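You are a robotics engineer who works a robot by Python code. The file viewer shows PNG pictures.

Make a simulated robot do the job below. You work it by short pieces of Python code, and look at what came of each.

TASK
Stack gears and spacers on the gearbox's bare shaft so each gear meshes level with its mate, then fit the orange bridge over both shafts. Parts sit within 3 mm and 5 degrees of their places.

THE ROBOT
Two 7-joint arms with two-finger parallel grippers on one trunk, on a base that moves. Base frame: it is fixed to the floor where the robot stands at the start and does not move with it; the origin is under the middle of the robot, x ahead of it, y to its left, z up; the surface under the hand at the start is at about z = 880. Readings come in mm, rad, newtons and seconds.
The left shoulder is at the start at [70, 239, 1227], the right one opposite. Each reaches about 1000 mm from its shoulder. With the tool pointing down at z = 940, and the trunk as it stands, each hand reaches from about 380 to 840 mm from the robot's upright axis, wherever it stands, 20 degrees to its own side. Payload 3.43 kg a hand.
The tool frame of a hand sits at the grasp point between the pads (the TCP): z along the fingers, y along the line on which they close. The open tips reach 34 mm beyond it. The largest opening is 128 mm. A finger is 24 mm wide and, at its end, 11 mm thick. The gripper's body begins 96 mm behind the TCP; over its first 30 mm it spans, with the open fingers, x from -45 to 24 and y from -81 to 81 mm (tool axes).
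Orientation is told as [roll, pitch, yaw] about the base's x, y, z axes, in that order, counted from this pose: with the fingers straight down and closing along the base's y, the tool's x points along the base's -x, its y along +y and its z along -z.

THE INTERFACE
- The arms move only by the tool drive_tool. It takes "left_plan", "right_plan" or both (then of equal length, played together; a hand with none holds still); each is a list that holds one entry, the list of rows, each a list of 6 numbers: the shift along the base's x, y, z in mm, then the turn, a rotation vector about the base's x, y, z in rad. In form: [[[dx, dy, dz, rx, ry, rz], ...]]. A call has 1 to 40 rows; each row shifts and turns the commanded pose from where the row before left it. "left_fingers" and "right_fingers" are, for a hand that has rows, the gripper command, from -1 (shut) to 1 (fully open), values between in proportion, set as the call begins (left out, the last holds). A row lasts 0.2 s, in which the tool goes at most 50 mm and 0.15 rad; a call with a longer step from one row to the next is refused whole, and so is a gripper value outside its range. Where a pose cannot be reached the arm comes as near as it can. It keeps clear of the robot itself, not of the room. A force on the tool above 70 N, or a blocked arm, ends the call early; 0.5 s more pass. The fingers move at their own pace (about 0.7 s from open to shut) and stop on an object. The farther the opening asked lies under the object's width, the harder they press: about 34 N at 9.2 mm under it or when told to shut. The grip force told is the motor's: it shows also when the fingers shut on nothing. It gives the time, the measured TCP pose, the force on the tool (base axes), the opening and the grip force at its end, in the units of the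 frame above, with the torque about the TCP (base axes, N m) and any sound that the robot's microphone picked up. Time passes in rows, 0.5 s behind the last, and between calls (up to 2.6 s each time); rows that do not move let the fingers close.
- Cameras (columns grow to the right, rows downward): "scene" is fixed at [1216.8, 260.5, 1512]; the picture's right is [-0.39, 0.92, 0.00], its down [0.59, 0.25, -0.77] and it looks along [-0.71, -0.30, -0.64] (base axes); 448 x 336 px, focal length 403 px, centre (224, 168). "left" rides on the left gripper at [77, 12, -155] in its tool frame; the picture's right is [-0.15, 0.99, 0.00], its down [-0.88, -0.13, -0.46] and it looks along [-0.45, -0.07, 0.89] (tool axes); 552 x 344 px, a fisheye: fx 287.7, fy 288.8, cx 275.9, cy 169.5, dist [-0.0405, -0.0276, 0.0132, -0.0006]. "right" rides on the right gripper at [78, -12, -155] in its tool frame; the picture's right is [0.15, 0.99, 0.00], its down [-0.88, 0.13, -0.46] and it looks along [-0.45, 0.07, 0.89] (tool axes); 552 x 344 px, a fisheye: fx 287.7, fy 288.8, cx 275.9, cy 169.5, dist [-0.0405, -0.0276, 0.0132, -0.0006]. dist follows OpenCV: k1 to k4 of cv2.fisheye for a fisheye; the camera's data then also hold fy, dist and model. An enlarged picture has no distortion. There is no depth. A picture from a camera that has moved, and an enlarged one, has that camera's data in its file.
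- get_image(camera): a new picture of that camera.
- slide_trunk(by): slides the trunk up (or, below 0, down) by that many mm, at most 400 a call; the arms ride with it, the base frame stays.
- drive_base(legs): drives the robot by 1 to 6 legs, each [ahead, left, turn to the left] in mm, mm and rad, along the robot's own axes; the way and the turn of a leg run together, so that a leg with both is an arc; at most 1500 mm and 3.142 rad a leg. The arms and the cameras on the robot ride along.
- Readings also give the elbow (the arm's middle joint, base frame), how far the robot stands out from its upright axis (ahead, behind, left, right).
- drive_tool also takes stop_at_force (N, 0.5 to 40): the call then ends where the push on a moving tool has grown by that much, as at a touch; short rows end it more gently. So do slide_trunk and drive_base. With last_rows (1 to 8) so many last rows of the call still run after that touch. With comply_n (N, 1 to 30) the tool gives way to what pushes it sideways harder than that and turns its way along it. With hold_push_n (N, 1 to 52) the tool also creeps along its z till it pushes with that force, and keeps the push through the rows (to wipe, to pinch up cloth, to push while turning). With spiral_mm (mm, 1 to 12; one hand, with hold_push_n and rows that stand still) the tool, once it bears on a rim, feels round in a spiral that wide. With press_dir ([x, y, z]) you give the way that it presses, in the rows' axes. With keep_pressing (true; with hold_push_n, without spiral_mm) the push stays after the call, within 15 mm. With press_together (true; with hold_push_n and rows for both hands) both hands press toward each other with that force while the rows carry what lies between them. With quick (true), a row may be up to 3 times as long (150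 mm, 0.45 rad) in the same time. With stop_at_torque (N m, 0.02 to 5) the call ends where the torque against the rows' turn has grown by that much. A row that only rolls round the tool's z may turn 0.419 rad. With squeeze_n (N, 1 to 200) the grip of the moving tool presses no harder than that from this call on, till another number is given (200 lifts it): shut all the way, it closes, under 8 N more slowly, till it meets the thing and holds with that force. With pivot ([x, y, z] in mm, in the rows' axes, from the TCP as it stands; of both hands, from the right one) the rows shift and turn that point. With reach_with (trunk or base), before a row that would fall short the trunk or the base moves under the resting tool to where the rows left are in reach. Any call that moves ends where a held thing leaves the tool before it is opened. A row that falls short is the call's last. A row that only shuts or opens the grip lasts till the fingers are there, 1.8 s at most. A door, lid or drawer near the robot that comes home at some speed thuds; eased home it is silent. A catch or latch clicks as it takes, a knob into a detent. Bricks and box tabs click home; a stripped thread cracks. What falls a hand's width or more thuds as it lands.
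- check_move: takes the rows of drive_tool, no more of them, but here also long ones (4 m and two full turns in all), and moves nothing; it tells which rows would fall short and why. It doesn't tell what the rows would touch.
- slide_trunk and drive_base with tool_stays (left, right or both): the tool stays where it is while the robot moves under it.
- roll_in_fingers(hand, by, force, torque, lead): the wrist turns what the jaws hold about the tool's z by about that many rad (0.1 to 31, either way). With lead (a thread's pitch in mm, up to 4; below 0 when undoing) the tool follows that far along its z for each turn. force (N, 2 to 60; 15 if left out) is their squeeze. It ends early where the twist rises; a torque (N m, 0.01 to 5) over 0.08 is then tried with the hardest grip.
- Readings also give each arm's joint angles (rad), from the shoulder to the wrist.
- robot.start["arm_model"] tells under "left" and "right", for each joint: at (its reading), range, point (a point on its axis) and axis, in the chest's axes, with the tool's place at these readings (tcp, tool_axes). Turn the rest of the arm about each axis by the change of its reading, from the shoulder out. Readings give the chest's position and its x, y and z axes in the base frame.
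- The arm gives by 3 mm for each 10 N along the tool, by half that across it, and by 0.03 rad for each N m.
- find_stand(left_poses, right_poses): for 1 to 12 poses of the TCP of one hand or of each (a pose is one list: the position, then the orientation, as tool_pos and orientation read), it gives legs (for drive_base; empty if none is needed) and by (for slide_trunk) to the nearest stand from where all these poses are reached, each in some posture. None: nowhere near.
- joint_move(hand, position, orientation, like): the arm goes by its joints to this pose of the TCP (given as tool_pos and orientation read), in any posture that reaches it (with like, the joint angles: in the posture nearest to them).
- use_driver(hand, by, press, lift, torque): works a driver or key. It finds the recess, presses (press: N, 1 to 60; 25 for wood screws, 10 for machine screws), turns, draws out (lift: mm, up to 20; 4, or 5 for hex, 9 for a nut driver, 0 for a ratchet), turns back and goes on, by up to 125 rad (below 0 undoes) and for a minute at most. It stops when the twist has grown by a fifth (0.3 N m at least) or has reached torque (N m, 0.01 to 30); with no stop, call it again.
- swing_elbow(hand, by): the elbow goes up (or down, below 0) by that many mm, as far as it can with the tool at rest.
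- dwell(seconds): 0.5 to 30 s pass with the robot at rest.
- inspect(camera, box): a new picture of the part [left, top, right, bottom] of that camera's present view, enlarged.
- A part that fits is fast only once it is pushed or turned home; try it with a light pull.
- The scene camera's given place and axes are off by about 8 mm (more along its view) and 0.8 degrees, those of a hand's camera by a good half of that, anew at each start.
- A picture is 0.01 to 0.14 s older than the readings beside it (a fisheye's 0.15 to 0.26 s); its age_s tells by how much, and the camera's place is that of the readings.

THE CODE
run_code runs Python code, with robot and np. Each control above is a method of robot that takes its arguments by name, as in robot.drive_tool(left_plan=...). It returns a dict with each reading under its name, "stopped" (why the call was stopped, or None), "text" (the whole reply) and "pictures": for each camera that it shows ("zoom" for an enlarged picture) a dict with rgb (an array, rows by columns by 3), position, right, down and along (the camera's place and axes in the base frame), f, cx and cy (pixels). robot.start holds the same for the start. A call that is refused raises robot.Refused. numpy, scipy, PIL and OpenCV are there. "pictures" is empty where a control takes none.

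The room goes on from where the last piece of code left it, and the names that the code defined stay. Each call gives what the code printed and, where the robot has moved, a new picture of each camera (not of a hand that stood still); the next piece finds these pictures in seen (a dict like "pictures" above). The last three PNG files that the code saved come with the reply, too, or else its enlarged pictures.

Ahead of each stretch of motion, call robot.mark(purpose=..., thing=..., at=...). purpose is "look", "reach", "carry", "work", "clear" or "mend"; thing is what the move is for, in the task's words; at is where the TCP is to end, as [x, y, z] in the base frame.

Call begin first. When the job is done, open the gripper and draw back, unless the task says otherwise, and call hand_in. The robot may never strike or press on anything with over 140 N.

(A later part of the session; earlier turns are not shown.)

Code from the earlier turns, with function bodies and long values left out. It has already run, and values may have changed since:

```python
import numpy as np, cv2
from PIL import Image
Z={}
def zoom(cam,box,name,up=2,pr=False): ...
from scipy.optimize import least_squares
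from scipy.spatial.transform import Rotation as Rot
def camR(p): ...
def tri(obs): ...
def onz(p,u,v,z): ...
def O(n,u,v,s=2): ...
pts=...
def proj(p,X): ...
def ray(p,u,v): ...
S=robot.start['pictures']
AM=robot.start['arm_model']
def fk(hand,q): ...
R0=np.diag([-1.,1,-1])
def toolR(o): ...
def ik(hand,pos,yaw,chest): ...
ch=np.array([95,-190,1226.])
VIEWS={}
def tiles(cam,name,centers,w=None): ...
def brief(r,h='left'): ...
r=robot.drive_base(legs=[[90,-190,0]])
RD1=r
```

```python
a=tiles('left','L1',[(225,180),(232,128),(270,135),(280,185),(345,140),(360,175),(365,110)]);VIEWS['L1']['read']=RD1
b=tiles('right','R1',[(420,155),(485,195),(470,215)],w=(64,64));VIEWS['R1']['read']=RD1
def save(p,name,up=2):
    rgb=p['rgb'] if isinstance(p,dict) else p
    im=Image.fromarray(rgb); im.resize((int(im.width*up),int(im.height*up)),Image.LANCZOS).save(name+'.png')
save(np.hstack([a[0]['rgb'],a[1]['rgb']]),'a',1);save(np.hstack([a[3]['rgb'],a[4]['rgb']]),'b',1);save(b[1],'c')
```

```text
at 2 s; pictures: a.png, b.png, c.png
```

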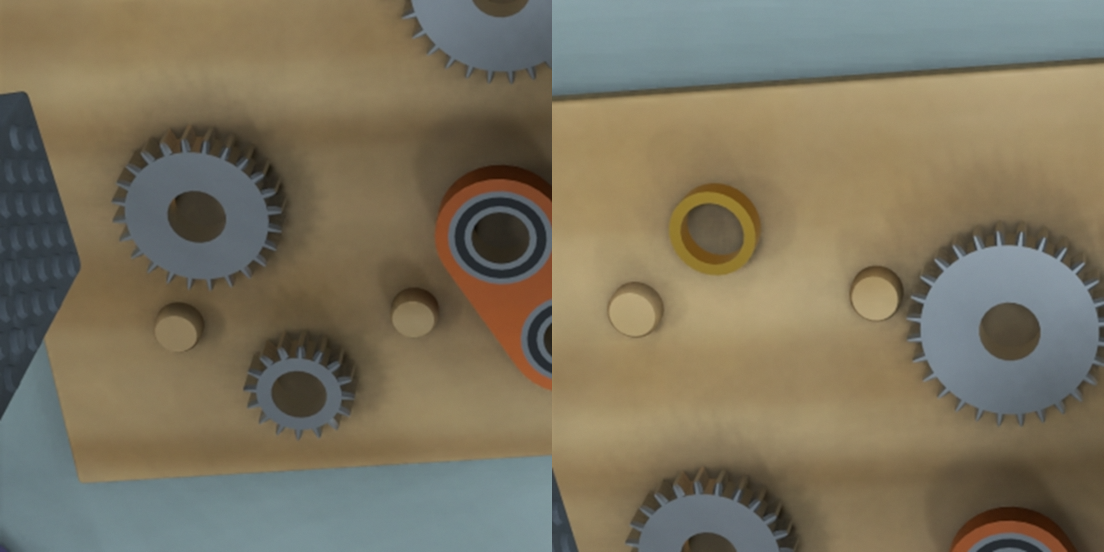

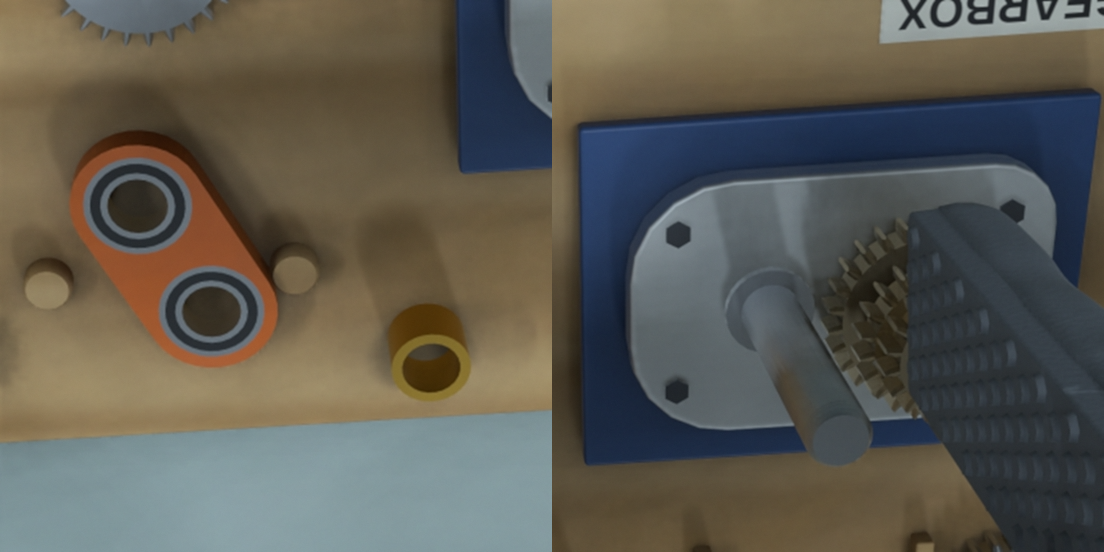

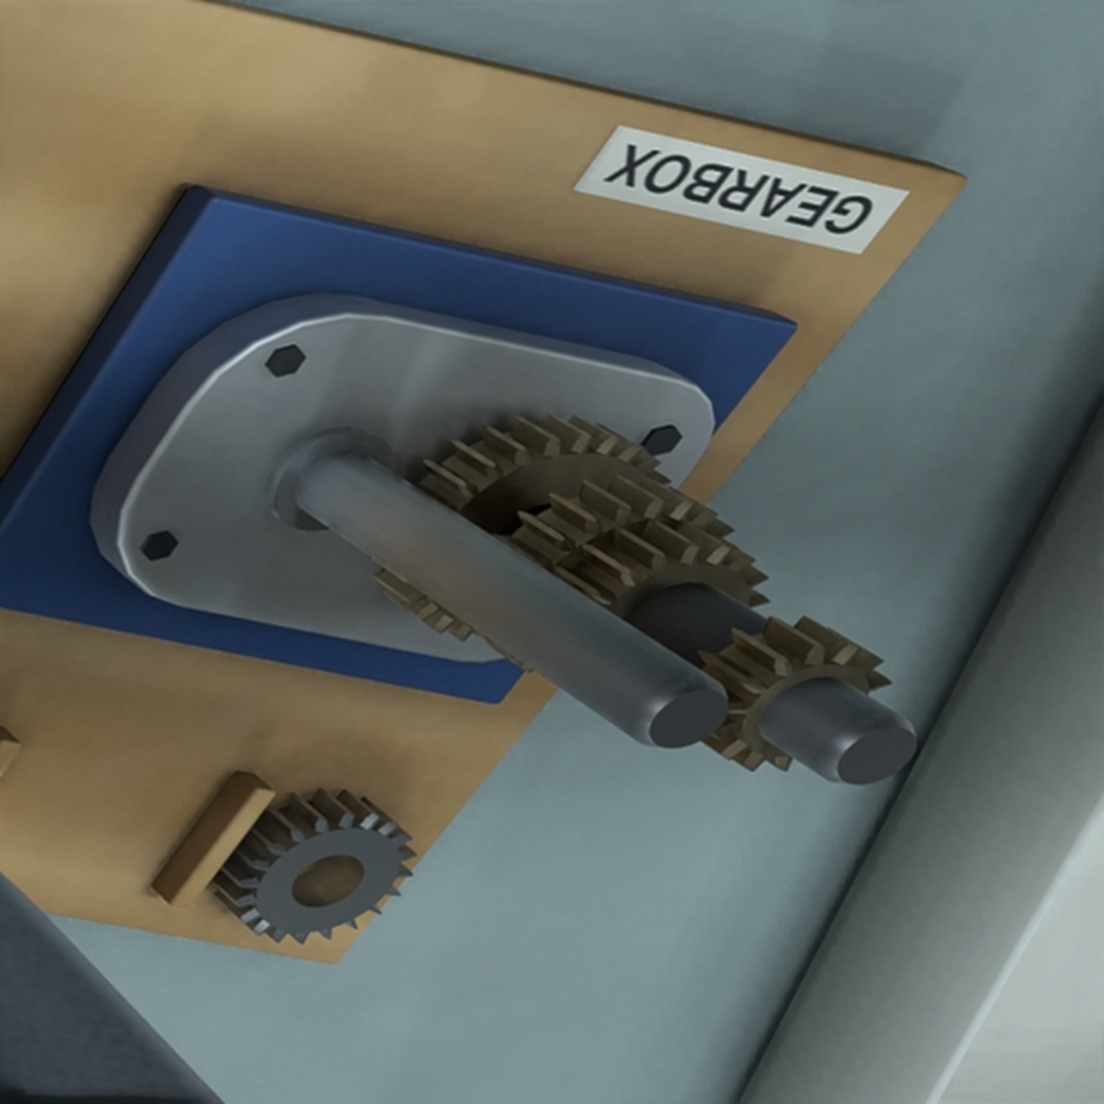

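```python
from scipy.ndimage import map_coordinates, gaussian_filter, gaussian_filter1d
OBS={}   # (view,feat)->(a,b,sigma_rad)
def addobs(view,feat,p,u,v,sig=0.0007): OBS[(view,feat)]=((u-p['cx'])/p['f'],(v-p['cy'])/p['f'],sig)
nm={id(Z[k]):{'s':'S0','l':'L0','r':'R0'}[k[0]] for k in Z}
for k,o in pts.items():
    for p,u,v in o: addobs(nm[id(p)],k,p,u,v)
L1=VIEWS['L1']['pics'];R1=VIEWS['R1']['pics']
for k,i,u,v in [('g24',0,196.5,216.5),('g14',0,299,394),('br1',3,138,206),('br2',3,211,311),('spL',3,431,367.5),('spS',1,712.5-552,233),('g30',1,1009.5-552,331),('b1',4,678-552,235),('b3',4,677-552,390.5),('b2',4,1013-552,211),('bare',4,840-552,440),
                ('p1',1,634.5-552,311),('p2',1,875.5-552,296),('p4',0,176.5,331),('p5',0,413.5,316.5),('p6',3,295.5,272)]: addobs('L1',k,L1[i],u,v)
for k,u,v in [('b1',285,360),('b3',160,546),('b2',662,439),('bare',688,718),('full',876,756),('g20',327,880)]: addobs('R1',k,R1[1],u/2,v/2)
for k,s,r_ in [('p1',(215.5,56),(275,262)),('p2',(306.5,93.5),(605,328)),('p3',(411,130.5),(950,394)),('p4',(90.5,171),(137,717)),('p5',(194.5,216),(460,774)),('p6',(305,263.5),(775,830))]:
    addobs('S0',k,Z['s_parts'],*s);addobs('R0',k,Z['r_parts'],r_[0]/2,r_[1]/2)
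# nominal mounts
def mount(view):
    V=VIEWS[view];h=V['cam'];rd=V['read'];p=V['pics'][0];Rt=toolR(rd[h+'_orientation'])
    return Rt.T@(p['position']-np.array(rd[h+'_tool_pos'])),Rt.T@camR(p)
MT={}
for h,vs in(('left',['L0','L1']),('right',['R0','R1'])):
    ms=[mount(v) for v in vs];print([m[0] for m in ms],[Rot.from_matrix(m[1]).as_rotvec()*1000 for m in ms])
    MT[h]=(np.mean([m[0] for m in ms],0),Rot.from_matrix([m[1] for m in ms]).mean().as_matrix())
def nrm(p,u,v): return ((u-p['cx'])/p['f'],(v-p['cy'])/p['f'])
FING=[('left',nrm(Z['l_f1'],724/2,297/2),(1,-1)),('left',nrm(Z['l_f1'],815/2,588/2),(-1,-1)),('left',nrm(Z['l_f2'],338/2,283/2),(1,1)),('left',nrm(Z['l_f2'],336/2,592/2),(-1,1)),
      ('right',nrm(Z['r_f1'],457,107),(1,-1)),('right',nrm(Z['r_f1'],458,218),(-1,-1)),('right',nrm(Z['r_f2'],92,93),(1,1)),('right',nrm(Z['r_f2'],61,189),(-1,1))]
for h,(a_,b_),s in FING:
    t,R=MT[h];d=R@[a_,b_,1];print(h,s,t+d*(34-t[2])/d[2])
FE={};CM={c:np.zeros(6) for c in('scene','left','right')};CV={}
def pose(view,cm=None,cv=None):
    V=VIEWS[view]
    if 'R' not in V: V['R']=camR(V['pics'][0]);V['t']=np.array(V['pics'][0]['position'],float)
    m=(cm or CM)[V['cam']];w=(cv or CV).get(view,np.zeros(6))
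    return V['t']+V['R']@m[:3]+w[:3],Rot.from_rotvec(w[3:]/1000).as_matrix()@V['R']@Rot.from_rotvec(m[3:]/1000).as_matrix()
def triv(feat):
    A=np.zeros((3,3));b=np.zeros(3)
    for (v,f),(a_,b_,s) in OBS.items():
        if f==feat:
            o,R=pose(v);d=R@[a_,b_,1];d/=np.linalg.norm(d);M=np.eye(3)-np.outer(d,d);A+=M;b+=M@o
    return np.linalg.solve(A,b)
FG=np.array([11.,64.2,34.,0.])
LEVEL=[['b1','b2','b3','b4'],['g14','g20','g24','g30'],['p1','p2','p3','p4','p5','p6'],['bare','full'],['br1','br2']]
def BA(show=True):
    global FG
    feats=sorted({f for v,f in OBS});views=sorted({v for v,f in OBS if VIEWS[v]['cam']!='scene'});allv=sorted({v for v,f in OBS})
    for f in feats:
        if f not in FE: FE[f]=triv(f)
    x0=np.r_[np.concatenate([CM[c] for c in CM]),np.concatenate([CV.get(v,np.zeros(6)) for v in views]),np.concatenate([FE[f] for f in feats]),FG]
    fi={f:i for i,f in enumerate(feats)}
    byv={v:([fi[f] for (w,f) in OBS if w==v],np.array([OBS[(w,f)] for (w,f) in OBS if w==v])) for v in allv}
    def un(x):
        return {c:x[6*i:6*i+6] for i,c in enumerate(CM)},{v:x[18+6*i:24+6*i] for i,v in enumerate(views)},x[18+6*len(views):-4].reshape(-1,3),x[-4:]
    def res(x,det=False):
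        cm,cv,X,fg=un(x);out=[];D={}
        for v in allv:
            o,R=pose(v,cm,cv);idx,ob=byv[v];c=(X[idx]-o)@R;e=(c[:,:2]/c[:,2:]-ob[:,:2]);n=e/ob[:,2:]
            n=n/np.sqrt(np.sqrt(1+(n**2).sum(1,keepdims=True)/4));out.append(n.ravel())
            if det: D[v]={feats[i]:round(float(np.linalg.norm(e[j])*c[j,2]),2) for j,i in enumerate(idx)}
        if det: return D
        for c in cm: out.append(cm[c]/(np.array([5,5,8,9,9,9.]) if c=='scene' else np.array([3,3,4,5,5,5.])))
        for v in cv: out.append(cv[v]/np.array([.35,.35,.35,1,1,1.]))
        for h,(a_,b_),s in FING:
            t,R=MT[h];m=cm[h];c=(np.array([s[0]*fg[0]+fg[3],s[1]*fg[1],fg[2]])-t-R@m[:3])@(R@Rot.from_rotvec(m[3:]/1000).as_matrix())
            out.append((c[:2]/c[2]-[a_,b_])/0.0012)
        out.append((fg-[11.5,64.2,34,0])/[1,.5,.5,.4])
        for g in LEVEL:
            z=np.array([X[fi[f],2] for f in g if f in fi]);out.append((z-z.mean())/0.08)
        return np.concatenate(out)
    s=least_squares(res,x0,method='lm');cm,cv,X,FG=un(s.x);CM.update(cm);CV.update(cv)
    for f in feats: FE[f]=X[fi[f]]
    if show:
        print('cost',round(2*s.cost,1),'dof',len(s.fun)-len(x0),'FG',FG)
        for c in CM: print(c,CM[c])
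        for v,d in res(s.x,True).items(): print(v,CV.get(v),d)
        for f in feats: print(f,FE[f])
BA()
```

```text
[array([  76.7 ,   10.13, -156.84]), array([  76.48,   11.38, -155.36])] [array([-349.84, -407.83, 1682.01]), array([-351.69, -406.26, 1681.57])]
[array([  78.73,  -11.77, -155.4 ]), array([  78.62,  -10.54, -156.1 ])] [array([-389.86, -339.7 , 1396.18]), array([-389.08, -339.92, 1396.92])]
left (1, -1) [  4.67 -68.16  34.  ]
left (-1, -1) [-18.95 -68.39  34.  ]
left (1, 1) [ 3.98 61.35 34.  ]
left (-1, 1) [-19.15  61.03  34.  ]
right (1, -1) [  9.7  -67.01  34.  ]
right (-1, -1) [-14.8  -66.92  34.  ]
right (1, 1) [ 9.25 65.72 34.  ]
right (-1, 1) [-14.38  65.62  34.  ]
cost 51.1 dof 100 FG [11.62 64.29 33.84 -0.09]
scene [ -6.6    0.91   5.24  -9.13  -3.15 -17.25]
left [ 1.83 -7.23 -2.29 -1.96  2.89 -4.5 ]
right [-0.25 -0.44  5.28 10.15  5.8   0.12]
L0 [ 0.08  0.11  0.02  0.61 -0.34  0.4 ] {'bare': 0.12, 'full': 0.07, 'b1': 0.11, 'b2': 0.18, 'b3': 0.32, 'b4': 0.06, 'g20': 0.16, 'spL': 0.14}
L1 [ 0.08 -0.27  0.08 -1.12 -0.21 -0.  ] {'g24': 0.1, 'g14': 0.23, 'br1': 0.24, 'br2': 0.23, 'spL': 0.04, 'spS': 0.25, 'g30': 0.13, 'b1': 0.14, 'b3': 0.18, 'b2': 0.15, 'bare': 0.15, 'p1': 0.43, 'p2': 0.36, 'p4': 0.26, 'p5': 0.09, 'p6': 0.13}
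R0 [-0.09  0.26  0.05  0.92  0.28  0.2 ] {'spL': 0.04, 'spS': 0.18, 'g30': 0.14, 'g24': 0.18, 'g14': 0.2, 'br1': 0.2, 'br2': 0.02, 'p1': 0.26, 'p2': 0.24, 'p3': 0.04, 'p4': 0.25, 'p5': 0.11, 'p6': 0.24}
R1 [-0.07 -0.08 -0.14 -0.56  0.48  0.22] {'b1': 0.1, 'b3': 0.38, 'b2': 0.16, 'bare': 0.09, 'full': 0.04, 'g20': 0.13}
S0 None {'bare': 0.1, 'full': 0.1, 'b1': 0.19, 'b2': 0.26, 'b3': 0.15, 'b4': 0.11, 'g20': 0.11, 'spL': 0.23, 'spS': 0.35, 'g30': 0.06, 'g24': 0.44, 'g14': 0.08, 'br1': 0.38, 'br2': 0.66, 'p1': 0.22, 'p2': 1.35, 'p3': 0.14, 'p4': 0.08, 'p5': 0.09, 'p6': 0.44}
b1 [670.21  59.23 915.26]
b2 [676.85 154.26 915.25]
b3 [719.61  55.79 915.27]
b4 [726.56 150.73 915.26]
bare [ 696.72   84.55 1002.51]
br1 [743.76 -67.12 904.13]
br2 [782.27 -51.09 904.13]
full [ 699.89  126.3  1002.51]
g14 [ 789.32 -139.15  905.04]
g20 [814.89 160.67 905.03]
g24 [ 723.29 -155.73  905.04]
g30 [664.8  -53.73 905.03]
p1 [ 645.71 -159.54  899.96]
p2 [651.15 -90.39 899.95]
p3 [656.2  -16.32 899.96]
p4 [ 764.17 -173.36  899.97]
p5 [769.62 -99.09 899.97]
p6 [775.03 -24.76 899.97]
spL [806.54  11.93 911.99]
spS [ 625.47 -130.84  903.15]
at 2 s; pictures: none, as the robot has not moved
```

```python
for v in VIEWS: print(v,[tuple(p['position']) for p in VIEWS[v]['pics'][:2]],VIEWS[v]['pics'][0]['along']*1000)
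def sample(view,X,pose_=None,need=0.0):
    """colour at 3D points X(...,3) from the best tile of a view"""
    o,R=pose_ or pose(view);c=(X-o)@R;a=c[...,0]/c[...,2];b=c[...,1]/c[...,2];best=None
    for p in VIEWS[view]['pics']:
        u=a*p['f']+p['cx']-.5;v=b*p['f']+p['cy']-.5;H,W=p['rgb'].shape[:2]
        ins=((u>=0)&(u<=W-1)&(v>=0)&(v<=H-1));sc=ins.mean()+1e-5*min(p['f'],2000)+1e-6*min(u.min(),v.min(),W-u.max(),H-v.max())
        if best is None or sc>best[0]: best=(sc,p,u,v,ins)
    sc,p,u,v,ins=best
    if ins.mean()<need: return None
    return np.stack([map_coordinates(p['rgb'][...,k].astype(float),[v,u],order=1,mode='nearest') for k in range(3)],-1)*ins[...,None]
def ortho(view,C,half,ppm=8,pose_=None):
    g=(np.arange(int(2*half*ppm))+.5)/ppm-half;yy,xx=np.meshgrid(g,g)   # rows: +x down, cols: +y right
    return sample(view,np.stack([C[0]+xx,C[1]+yy,np.full_like(xx,C[2])],-1),pose_).astype(np.uint8)
def fitcirc(view,C,r,w=1.0,pose_=None,fixr=False,arc=None,sign=0):
    C=np.array(C,float);th=np.linspace(0,2*np.pi,180,endpoint=False) if arc is None else np.radians(np.concatenate([np.arange(a,b,2.) for a,b in arc]))
    for it in range(3):
        rr=r+np.arange(-w-.3,w+.301,.04);X=np.stack([C[0]+np.outer(np.cos(th),rr),C[1]+np.outer(np.sin(th),rr),np.full((len(th),len(rr)),C[2])],-1)
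        I=sample(view,X,pose_,need=.9)
        if I is None: return None
        g=gaussian_filter1d(I,3,axis=1,order=1);G=np.linalg.norm(g,axis=-1)
        if sign: G=G*(np.sign(g.sum(-1))==sign)
        G[:,:7]=0;G[:,-7:]=0;j=G.argmax(1);m=G.max(1);P=X[np.arange(len(th)),j,:2]
        ok=m>0.25*np.median(m)
        if ok.sum()<10: return None
        s=least_squares(lambda x:np.hypot(*(P[ok]-x[:2]).T)-(r if fixr else x[2]),np.r_[C[:2],r],loss='cauchy',f_scale=.1)
        C[:2]=s.x[:2];r=r if fixr else s.x[2];inl=(abs(s.fun)<.2).sum()/len(th);w=max(.5,w*.6)
    return C,r,inl
def fitblob(view,C,pose_=None):
    C=np.array(C,float)
    for it in range(3):
        g=np.arange(-5.6,5.61,.1);yy,xx=np.meshgrid(g,g);I=sample(view,np.stack([C[0]+xx,C[1]+yy,np.full_like(xx,C[2])],-1),pose_,need=.99)
        if I is None: return None
        I=I.mean(-1);rr=np.hypot(xx,yy);lo=np.median(I[rr<2]);hi=np.median(I[(rr>4.8)&(rr<5.6)]);m=(I<(lo+hi)/2)&(rr<5.6)
        if hi-lo<15: return None
        C[:2]+=[xx[m].mean(),yy[m].mean()]
    r=np.sqrt(m.sum()*.01/np.pi);return C,r,float(rr[m].max()<4.9 and r>3.3)
RAD={'bare':7,'full':7,'g14':8.7,'g20':8.7,'g24':8.7,'g30':8.7,'spS':8.7,'spL':8.7,'br1':8.7,'br2':8.7}
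def auto(view,feats,w=1.0,thr=.7,sig=.00025):
    out={}
    for f in feats:
        q=fitblob(view,FE[f]) if f in('b1','b2','b3','b4') else fitcirc(view,FE[f],RAD[f],w)
        if q is None: continue
        if q[2]>=thr:
            o,R=pose(view);c=(q[0]-o)@R;OBS[(view,f)]=(c[0]/c[2],c[1]/c[2],sig)
        out[f]=(np.round(q[0][:2]-FE[f][:2],2).tolist(),round(float(q[1]),2),round(float(q[2]),2))
    print(view,out)
OBS.pop(('S0','p2'))
for k in OBS: OBS[k]=(*OBS[k][:2],.001)
ALL=list(RAD)+['b1','b2','b3','b4']
for v in VIEWS: auto(v,ALL)
BA()
```

```text
S0 [(np.float64(1216.8), np.float64(260.5), np.float64(1512.0)), (np.float64(1216.8), np.float64(260.5), np.float64(1512.0))] [-708.6 -298.4 -639.4]
R0 [(np.float64(410.1), np.float64(-197.5), np.float64(1341.4)), (np.float64(410.1), np.float64(-197.5), np.float64(1341.4))] [ 449.3   65.8 -891. ]
L0 [(np.float64(414.9), np.float64(186.5), np.float64(1379.9)), (np.float64(414.9), np.float64(186.5), np.float64(1379.9))] [ 450.1  -66.9 -890.4]
L1 [(np.float64(504.0), np.float64(-2.1), np.float64(1379.8)), (np.float64(504.0), np.float64(-2.1), np.float64(1379.8))] [ 449.5  -65.7 -890.9]
R1 [(np.float64(498.4), np.float64(-386.2), np.float64(1343.0)), (np.float64(498.4), np.float64(-386.2), np.float64(1343.0))] [ 449.    64.6 -891.2]
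S0 {'bare': ([0.05, -0.01], 6.95, 0.97), 'full': ([0.02, -0.17], 6.94, 0.96), 'g14': ([-0.19, -0.03], 8.71, 0.99), 'g20': ([0.49, 0.42], 8.69, 1.0), 'g24': ([-0.21, -0.0], 8.73, 0.98), 'g30': ([0.08, -0.03], 8.72, 0.99), 'spS': ([0.12, -0.11], 8.73, 0.99), 'spL': ([0.11, 0.27], 8.69, 1.0), 'br1': ([0.14, 0.16], 8.82, 1.0), 'br2': ([0.13, 0.13], 8.8, 1.0), 'b1': ([0.13, 0.16], 3.96, 1.0), 'b2': ([0.58, 0.13], 3.94, 0.0), 'b3': ([0.14, 0.05], 3.94, 1.0), 'b4': ([0.24, 0.02], 3.93, 1.0)}
R0 {'bare': ([0.64, -0.38], 7.35, 0.44), 'full': ([-0.52, -0.04], 6.69, 0.42), 'g14': ([0.16, 0.3], 8.72, 1.0), 'g20': ([0.22, -0.31], 8.22, 0.46), 'g24': ([0.17, 0.29], 8.72, 1.0), 'g30': ([0.08, -0.15], 8.7, 1.0), 'spS': ([0.29, -0.0], 8.72, 1.0), 'spL': ([0.01, 0.06], 8.7, 1.0), 'br1': ([-0.02, 0.05], 8.8, 1.0), 'br2': ([0.05, 0.01], 8.8, 0.99), 'b3': ([0.11, -0.09], 3.92, 1.0)}
L0 {'bare': ([0.34, -0.02], 6.98, 0.76), 'full': ([0.12, -0.14], 6.98, 0.79), 'g14': ([-0.08, 0.89], 8.77, 0.36), 'g20': ([0.17, -0.03], 8.67, 0.99), 'g24': ([0.28, 0.59], 8.68, 0.35), 'g30': ([0.33, -0.32], 8.61, 0.37), 'spS': ([0.06, -0.74], 8.72, 0.99), 'spL': ([0.25, -0.36], 8.7, 0.95), 'br1': ([0.27, -0.61], 8.81, 1.0), 'br2': ([0.58, -0.63], 8.83, 0.99), 'b1': ([-0.01, 0.01], 3.82, 1.0), 'b2': ([0.26, 0.05], 3.81, 1.0), 'b3': ([0.08, -0.26], 3.86, 1.0), 'b4': ([-0.3, -0.9], 4.17, 0.0)}
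L1 {'bare': ([0.26, 0.15], 6.98, 0.77), 'full': ([-0.39, -0.84], 7.02, 0.37), 'g14': ([0.4, -0.2], 8.71, 1.0), 'g20': ([-0.06, -0.49], 8.65, 1.0), 'g24': ([0.28, -0.03], 8.72, 0.99), 'g30': ([0.25, 0.06], 8.72, 1.0), 'spS': ([0.31, 0.12], 8.73, 1.0), 'spL': ([0.29, 0.02], 8.69, 1.0), 'br1': ([0.35, 0.04], 8.79, 1.0), 'br2': ([0.36, -0.11], 8.79, 1.0), 'b1': ([0.14, 0.14], 3.71, 1.0), 'b3': ([-0.11, -0.08], 3.86, 1.0)}
R1 {'bare': ([0.38, 0.63], 6.94, 0.68), 'full': ([0.1, 0.28], 6.91, 0.77), 'g20': ([0.51, 0.42], 8.73, 0.93), 'g30': ([0.46, 0.16], 8.74, 0.99), 'spS': ([0.52, -0.01], 8.74, 1.0), 'b1': ([0.13, 0.24], 3.96, 1.0), 'b2': ([1.38, -0.32], 4.5, 0.0), 'b3': ([0.31, 0.34], 3.88, 1.0)}
cost 58.4 dof 112 FG [11.61 64.22 33.84 -0.08]
scene [ -7.53   1.06   2.48 -10.95  -1.21 -19.12]
left [ 0.64 -7.19 -2.08 -1.75  8.08 -4.18]
right [-0.34 -0.39  5.48 10.51  6.26  0.44]
L0 [ 0.1   0.18 -0.09  0.61 -0.27  0.67] {'bare': 0.02, 'full': 0.03, 'b1': 0.01, 'b2': 0.06, 'b3': 0.04, 'b4': 0.1, 'g20': 0.06, 'spL': 0.09, 'spS': 0.04, 'br1': 0.04, 'br2': 0.1}
L1 [ 0.05 -0.46  0.15 -1.1  -0.26 -0.25] {'g24': 0.02, 'g14': 0.08, 'br1': 0.09, 'br2': 0.04, 'spL': 0.11, 'spS': 0.07, 'g30': 0.04, 'b1': 0.03, 'b3': 0.19, 'b2': 0.55, 'bare': 0.02, 'p1': 0.52, 'p2': 0.31, 'p4': 0.07, 'p5': 0.09, 'p6': 0.22, 'g20': 0.13}
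R0 [-0.19  0.4   0.17  1.45  0.06  0.53] {'spL': 0.02, 'spS': 0.06, 'g30': 0.1, 'g24': 0.03, 'g14': 0.09, 'br1': 0.08, 'br2': 0.07, 'p1': 0.36, 'p2': 0.3, 'p3': 0.05, 'p4': 0.08, 'p5': 0.09, 'p6': 0.32, 'b3': 0.12}
R1 [ 0.03 -0.09 -0.22 -0.82  0.69 -0.11] {'b1': 0.06, 'b3': 0.06, 'b2': 0.49, 'bare': 0.27, 'full': 0.03, 'g20': 0.08, 'g30': 0.05, 'spS': 0.02}
S0 None {'bare': 0.04, 'full': 0.09, 'b1': 0.05, 'b2': 0.15, 'b3': 0.06, 'b4': 0.01, 'g20': 0.17, 'spL': 0.02, 'spS': 0.04, 'g30': 0.03, 'g24': 0.02, 'g14': 0.09, 'br1': 0.03, 'br2': 0.07, 'p1': 0.34, 'p3': 0.18, 'p4': 0.18, 'p5': 0.1, 'p6': 0.59}
b1 [671.02  60.73 913.83]
b2 [677.91 155.94 913.85]
b3 [720.59  57.17 913.86]
b4 [727.53 152.37 913.85]
bare [ 697.64   85.77 1001.59]
br1 [745.02 -65.95 902.51]
br2 [783.73 -49.91 902.52]
full [ 700.61  127.45 1001.62]
g14 [ 790.69 -138.13  903.5 ]
g20 [816.43 162.58 903.46]
g24 [ 724.45 -154.72  903.49]
g30 [665.81 -52.67 903.47]
p1 [ 646.51 -158.72  898.33]
p2 [651.81 -89.42 898.33]
p3 [657.06 -15.05 898.33]
p4 [ 765.33 -172.49  898.33]
p5 [770.8  -98.05 898.33]
p6 [776.25 -23.49 898.34]
spL [807.93  13.38 910.51]
spS [ 626.51 -129.98  901.38]
at 2 s; pictures: none, as the robot has not moved
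```

```python
def scanzr(view,C,zs,rs,arc=(0,360),pose_=None):
    th=np.radians(np.arange(arc[0],arc[1],3.));best=[]
    for z in zs:
        X=np.stack([C[0]+np.outer(np.cos(th),rs),C[1]+np.outer(np.sin(th),rs),np.full((len(th),len(rs)),z)],-1)
        I=sample(view,X,pose_);G=np.sqrt(np.linalg.norm(gaussian_filter1d(I,1.5,axis=1,order=1),axis=-1)).mean(0);G[:3]=0;G[-3:]=0
        best.append((G.max(),z,rs[G.argmax()]))
    b=np.array(best);pk=[i for i in range(1,len(b)-1) if b[i,0]>=b[max(0,i-4):i+5,0].max()]
    return b[sorted(pk,key=lambda i:-b[i,0])[:3]].round(2).tolist()
for f in('spS','g30','g24','br1'):
    for v in('R0','L1'): print(f,v,scanzr(v,FE[f],np.arange(886,898,.2),np.arange(8.2,9.3,.1),(-70,70)))
print('collar',scanzr('S0',FE['bare'],np.arange(912,922,.2),np.arange(10.5,14,.1),(-80,100)))
for lo,hi,r0,r1 in((922,934,23,27),(942,953,17,21),(954,966,13.5,17),(982,995,8.6,11.5)):
    for v,arc in(('S0',(-60,100)),('L0',(90,240)),('R1',(160,260))): print(lo,v,scanzr(v,FE['full'],np.arange(lo,hi,.2),np.arange(r0,r1,.1),arc))
save(np.vstack([np.hstack([ortho('L1',FE['g14'],34),ortho('L0',FE['g20'],34)]),np.hstack([ortho('L1',FE['g24'],34),ortho('L1',FE['g30'],34)])]),'a',1)
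for f in('spS','spL'): print(f,fitcirc('L1',FE[f],11.8))
```

```text
spS R0 [[1.99, 893.0, 8.6], [0.77, 897.0, 8.9]]
spS L1 [[1.93, 893.4, 8.5]]
g30 R0 [[0.86, 893.0, 8.5], [0.66, 888.4, 8.7]]
g30 L1 [[1.14, 892.6, 8.8], [0.91, 896.2, 9.0], [0.84, 888.2, 8.6]]
g24 R0 [[0.94, 892.2, 9.0], [0.83, 890.8, 8.9], [0.72, 897.4, 9.0]]
g24 L1 [[0.83, 893.0, 8.6], [0.6, 889.2, 8.9]]
br1 R0 [[1.03, 892.8, 8.6], [1.0, 889.2, 9.0], [0.87, 886.4, 9.0]]
br1 L1 [[0.91, 893.0, 8.8], [0.86, 897.2, 9.0], [0.83, 886.8, 9.0]]
collar [[3.65, 913.2, 12.9], [3.28, 916.2, 12.9], [1.58, 921.2, 12.8]]
922 S0 [[2.84, 927.4, 23.5], [2.06, 930.2, 25.9], [1.35, 922.8, 24.7]]
922 L0 [[1.48, 922.2, 26.6], [1.43, 927.6, 23.3]]
922 R1 [[1.77, 927.2, 23.3], [1.41, 930.0, 26.6], [1.17, 922.4, 25.7]]
942 S0 [[2.25, 947.4, 19.5], [1.62, 951.2, 20.4], [1.55, 943.6, 17.9]]
942 L0 [[1.47, 947.4, 19.2], [1.34, 944.4, 17.3], [1.27, 950.6, 19.2]]
942 R1 [[1.76, 947.8, 19.8], [1.35, 950.8, 19.2], [1.29, 952.6, 19.7]]
954 S0 [[2.5, 958.4, 15.4], [1.48, 965.0, 16.6], [1.21, 962.0, 13.8]]
954 L0 [[2.15, 959.0, 15.5], [1.73, 963.8, 13.9]]
954 R1 [[1.41, 958.4, 15.4], [1.31, 954.8, 14.4], [0.93, 961.2, 16.1]]
982 S0 [[3.27, 987.2, 11.2], [1.58, 990.6, 11.2], [1.35, 994.0, 11.2]]
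982 L0 [[2.56, 987.2, 11.2], [2.47, 988.6, 8.9]]
982 R1 [[1.58, 988.0, 8.9], [1.29, 985.2, 10.8]]
spS (array([ 626.49, -129.88,  901.38]), np.float64(11.955616145695647), np.float64(1.0))
spL (array([808.02,  13.41, 910.51]), np.float64(11.934652163414643), np.float64(0.9777777777777777))
at 2 s; pictures: a.png
```

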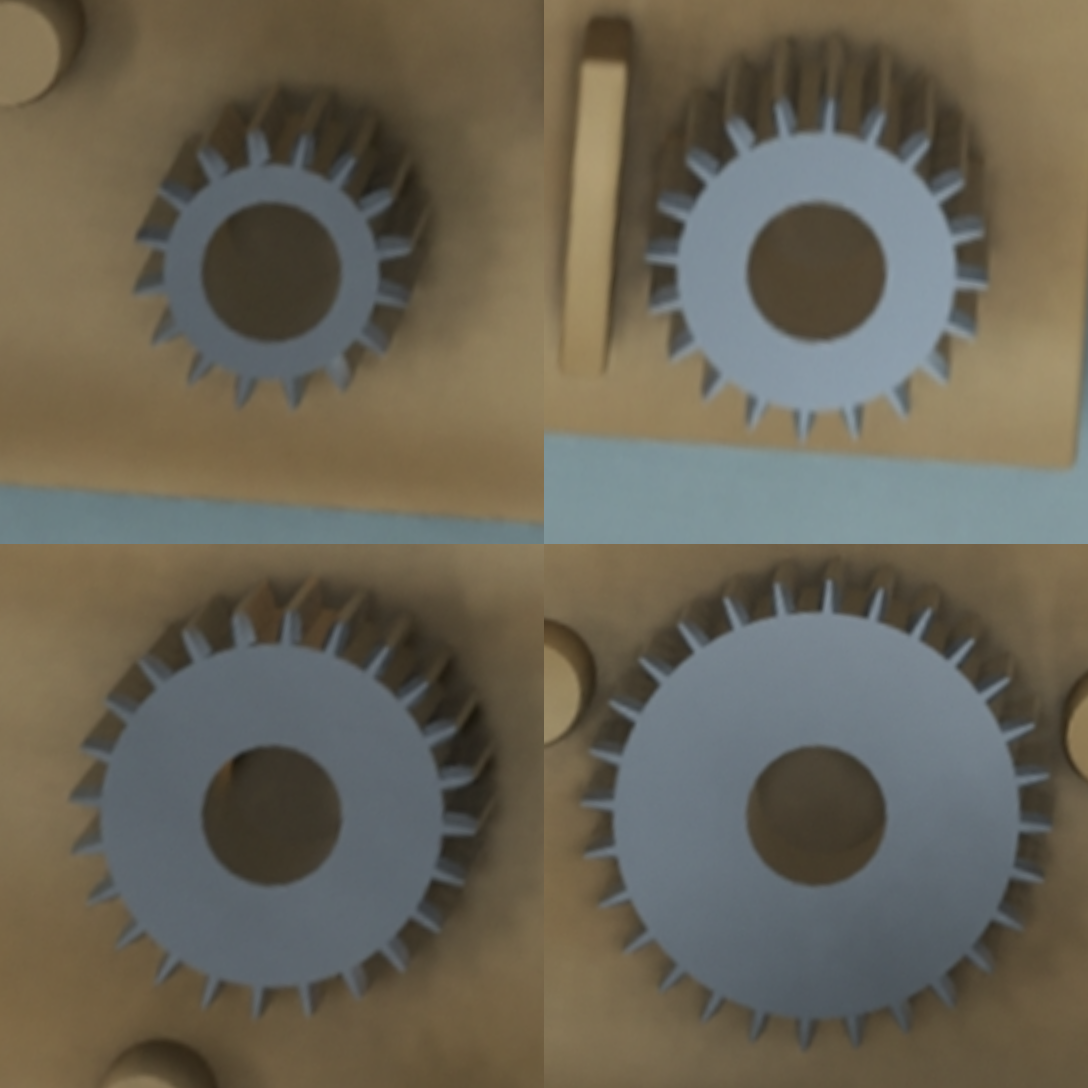

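```python
NT={'g14':16,'g20':20,'g24':24,'g30':28}
MATE={'g14':(26,927.4),'g20':(22,947.4),'g24':(18,958.4),'g30':(14,987.4)}
def phase(view,C,N,arcs=((0,360),),mode='blue',pose_=None):
    th=np.radians(np.concatenate([np.arange(a,a+np.floor((b-a)/(360/N)+1e-6)*360/N,360/N/40) for a,b in arcs]));rs=np.arange(N-1.7,N+.6,.2)
    I=sample(view,np.stack([C[0]+np.outer(np.cos(th),rs),C[1]+np.outer(np.sin(th),rs),np.full((len(th),len(rs)),C[2]-.5)],-1),pose_)
    s=(I[...,2]-.6*I[...,0] if mode=='blue' else I.mean(-1)).mean(1);s=s-s.mean();c=(s*np.exp(1j*N*th)).mean()
    return round(float(np.degrees(np.angle(c))/N),2),round(float(abs(c)/s.std()),2)
def ticks(view,C,N,ph,half=32,ppm=8,pose_=None):
    im=ortho(view,C,half,ppm,pose_).copy()
    for k in range(N):
        t=np.radians(ph+360*k/N);q=lambda r:(int((half+r*np.sin(t))*ppm),int((half+r*np.cos(t))*ppm))
        cv2.line(im,q(N+1.5),q(N+2.7),(255,0,0),1);cv2.line(im,q(N-3.7),q(N-2.6),(255,0,0),1)
    return im
for f in NT: print(f,[(v,phase(v,FE[f],NT[f])) for v in (('L0','S0') if f=='g20' else ('L1','R0','S0'))])
ims=[];ims2=[]
for f,(N,z) in MATE.items():
    C=np.r_[FE['full'][:2],z];q=[phase(v,C,N,a,'lum') for v,a in(('S0',[(-60,100)]),('L0',[(100,250)]),('R1',[(110,230)]))];print(N,q)
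    ims.append(ticks('S0',C,N,q[0][0]));ims2.append(ticks('L0',C,N,q[0][0]))
def grid(ims): return np.vstack([np.hstack(ims[:2]),np.hstack(ims[2:])])
save(grid(ims),'a',1);save(grid(ims2),'b',1)
```

```text
g14 [('L1', (8.9, 0.64)), ('R0', (8.7, 0.62)), ('S0', (8.72, 0.6))]
g20 [('L0', (-4.78, 0.64)), ('S0', (-4.88, 0.56))]
g24 [('L1', (-4.63, 0.62)), ('R0', (-4.66, 0.61)), ('S0', (-4.59, 0.56))]
g30 [('L1', (-3.13, 0.6)), ('R0', (-2.95, 0.6)), ('S0', (-3.16, 0.53))]
26 [(-4.2, 0.18), (-5.85, 0.11), (-1.62, 0.35)]
22 [(-4.09, 0.38), (-4.15, 0.33), (-1.08, 0.29)]
18 [(-3.67, 0.33), (-4.33, 0.52), (-1.63, 0.03)]
14 [(-4.25, 0.48), (-4.74, 0.5), (11.78, 0.12)]
at 2 s; pictures: a.png, b.png
```

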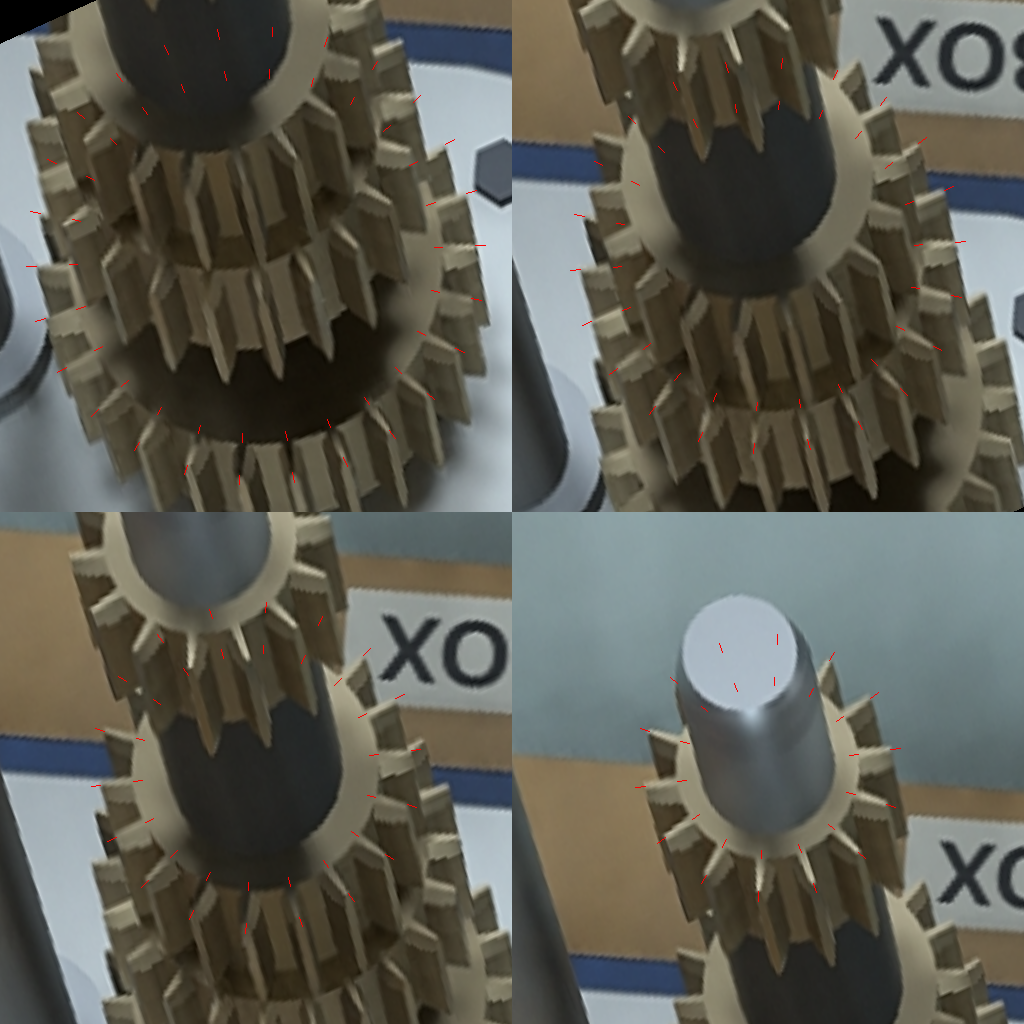

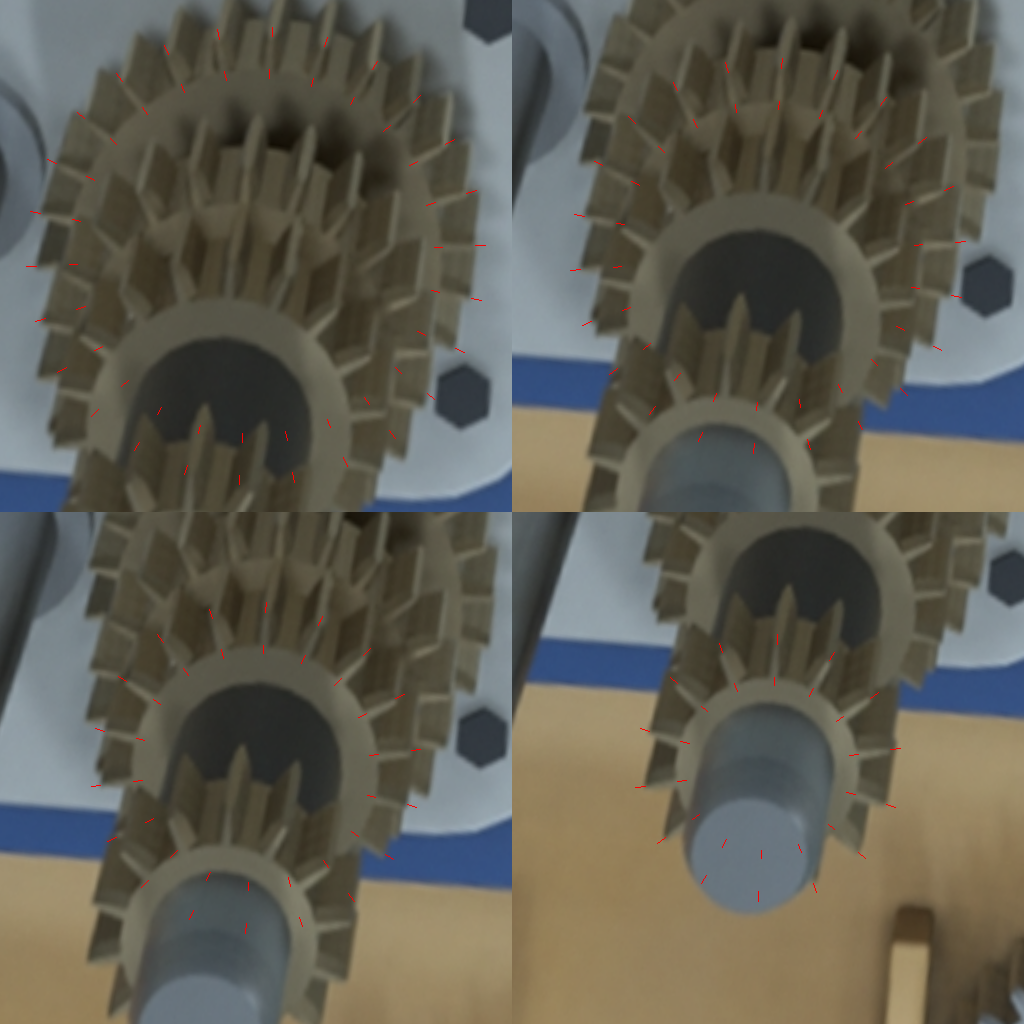

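```python
from scipy.interpolate import BSpline
def Ryaw(deg): return toolR([0,0,np.radians(deg)])
def plan(p0,Rs,ctrl,Re,vmax=42,wmax=.13,nmin=3,rot_end=1.0):
    """smooth rows from p0 along a B-spline with control points ctrl (last = goal)"""
    P=np.vstack([p0]+list(ctrl)).astype(float);k=min(2,len(P)-1);kn=np.r_[[0]*k,np.linspace(0,1,len(P)-k+1),[1]*k]
    Q=BSpline(kn,P,k)(np.linspace(0,1,600));s=np.r_[0,np.cumsum(np.linalg.norm(np.diff(Q,axis=0),axis=1))]+1e-9*np.arange(600)
    w=Rot.from_matrix(Re@Rs.T).as_rotvec()
    for n in range(nmin,41):
        t=(np.arange(n)+.5)/n;v=np.sin(np.pi/2*np.minimum(1,np.minimum(t,1-t)/.33));u=np.r_[0,np.cumsum(v)]/v.sum()
        X=np.stack([np.interp(u*s[-1],s,Q[:,i]) for i in range(3)],1)
        rows=np.c_[np.diff(X,axis=0),np.outer(np.diff(np.minimum(u/rot_end,1)),w)]
        if np.linalg.norm(rows[:,:3],axis=1).max()<=vmax and np.linalg.norm(rows[:,3:],axis=1).max()<=wmax: break
    return rows
LAST=RD1
def go(rows,**k):
    global LAST
    LAST=robot.drive_tool(left_plan=[np.asarray(rows,float).tolist()],**k);brief(LAST);return LAST
def cur(): return np.array(LAST['left_tool_pos'],float),toolR(LAST['left_orientation'])
def fing(w): return w/64.1-1
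def toolpose(view):
    o,R=pose(view);t,Rm=MT['left'];m=CM['left'];Rt=R@(Rm@Rot.from_rotvec(m[3:]/1000).as_matrix()).T
    return o-Rt@(t+Rm@m[:3]),Rt
def eul(R): return np.degrees(Rot.from_matrix(R@R0.T).as_euler('xyz'))
p,R=toolpose('L1');print(p,eul(R))
goal=np.r_[FE['g14'][:2],968]
rows=plan(p,R,[goal+[0,0,90],goal],Ryaw(87.55));print(len(rows))
print(robot.check_move(left_plan=[rows.tolist()])['text'])
robot.mark(purpose='reach',thing='smallest gear',at=[*FE['g14'][:2].round(1),928.5])
r=go(rows,left_fingers=fing(48));print(r['text'])
```

```text
[ 580.23  -13.24 1223.65] [ 0.05  0.15 -0.05]
16
every row is in reach
{'stopped': None, 'time': 7.1, 'left_tool_pos': [790.8, -137.9, 969.6], 'left_orientation': [0.001, -0.001, 1.523], 'left_force': [0.3, -0.1, 0.3], 'left_wrist_torque': [0.01, -0.02, 0.01], 'left_width': 48.2, 'left_grip_force': 0.1}
time: 7.1
left_tool_pos: [790.8, -137.9, 969.6]
left_orientation: [0.001, -0.001, 1.523]
left_force: [0.3, -0.1, 0.3]
left_wrist_torque: [0.01, -0.02, 0.01]
left_width: 48.2
left_grip_force: 0.1
left_joint angles: [1.604, 0.265, -1.682, 1.288, -1.515, 1.478, -0.599]
left_elbow: [583.1, 132.0, 1235.9]
right_tool_pos: [576.0, -378.3, 1185.5]
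right_orientation: [0.001, 0.004, 0.0]
right_force: [0.5, 0.6, -0.1]
right_wrist_torque: [-0.03, 0.0, 0.06]
right_width: 128.4
right_grip_force: 0.0
right_joint angles: [1.92, 0.733, -1.44, 2.049, -1.169, 1.765, -1.768]
right_elbow: [476.1, -690.3, 1349.6]
left joints allow a turn about the tool's z of: [2.269, -3.665]
trunk travel left (down, up): [-707.0, 233.0]
robot x, y, heading: [88.9, -190.4, -0.003]
stands out: [768.0, 299.0, 397.0, 576.0]
chest position: [95.6, -190.0, 1227.4]
chest axes: [[1.0, -0.0013, -0.0046], [0.0013, 1.0, 0.0007], [0.0046, -0.0007, 1.0]]
at 7 s; pictures: scene, left
```

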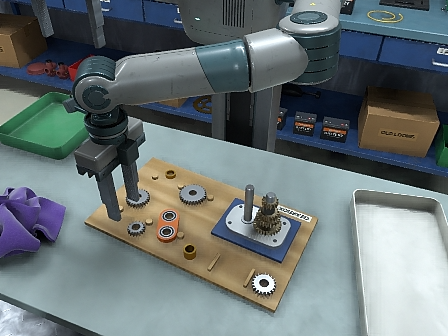

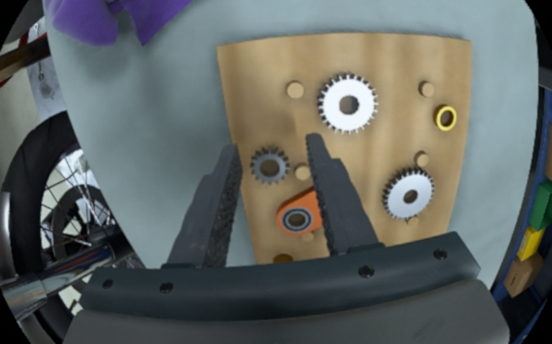

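```python
def shoot(cam,name,Xs,w=None):
    full=robot.get_image(camera=cam)['pictures'][cam]
    q=dict(full);R=camR(full);m=CM[cam];q['position']=full['position']+R@m[:3];R=R@Rot.from_rotvec(m[3:]/1000).as_matrix();q['right'],q['down'],q['along']=R.T
    out=tiles(cam,name,proj(q,Xs),w);VIEWS[name]['read']=LAST;return out
s=tiles('scene','S1',[(132,215),(175,182),(195,195),(168,228),(195,255),(262,282),(255,210)])
l=tiles('left','L2',[(270,165),(347,103),(437,110),(410,190),(297,210),(240,160),(310,150)]);VIEWS['L2']['read']=LAST
save(s[0],'a');save(np.hstack([l[0]['rgb'],l[1]['rgb']]),'b',1);save(np.hstack([l[5]['rgb'],l[6]['rgb']]),'c',1)
```

```text
at 7 s; pictures: a.png, b.png, c.png
```

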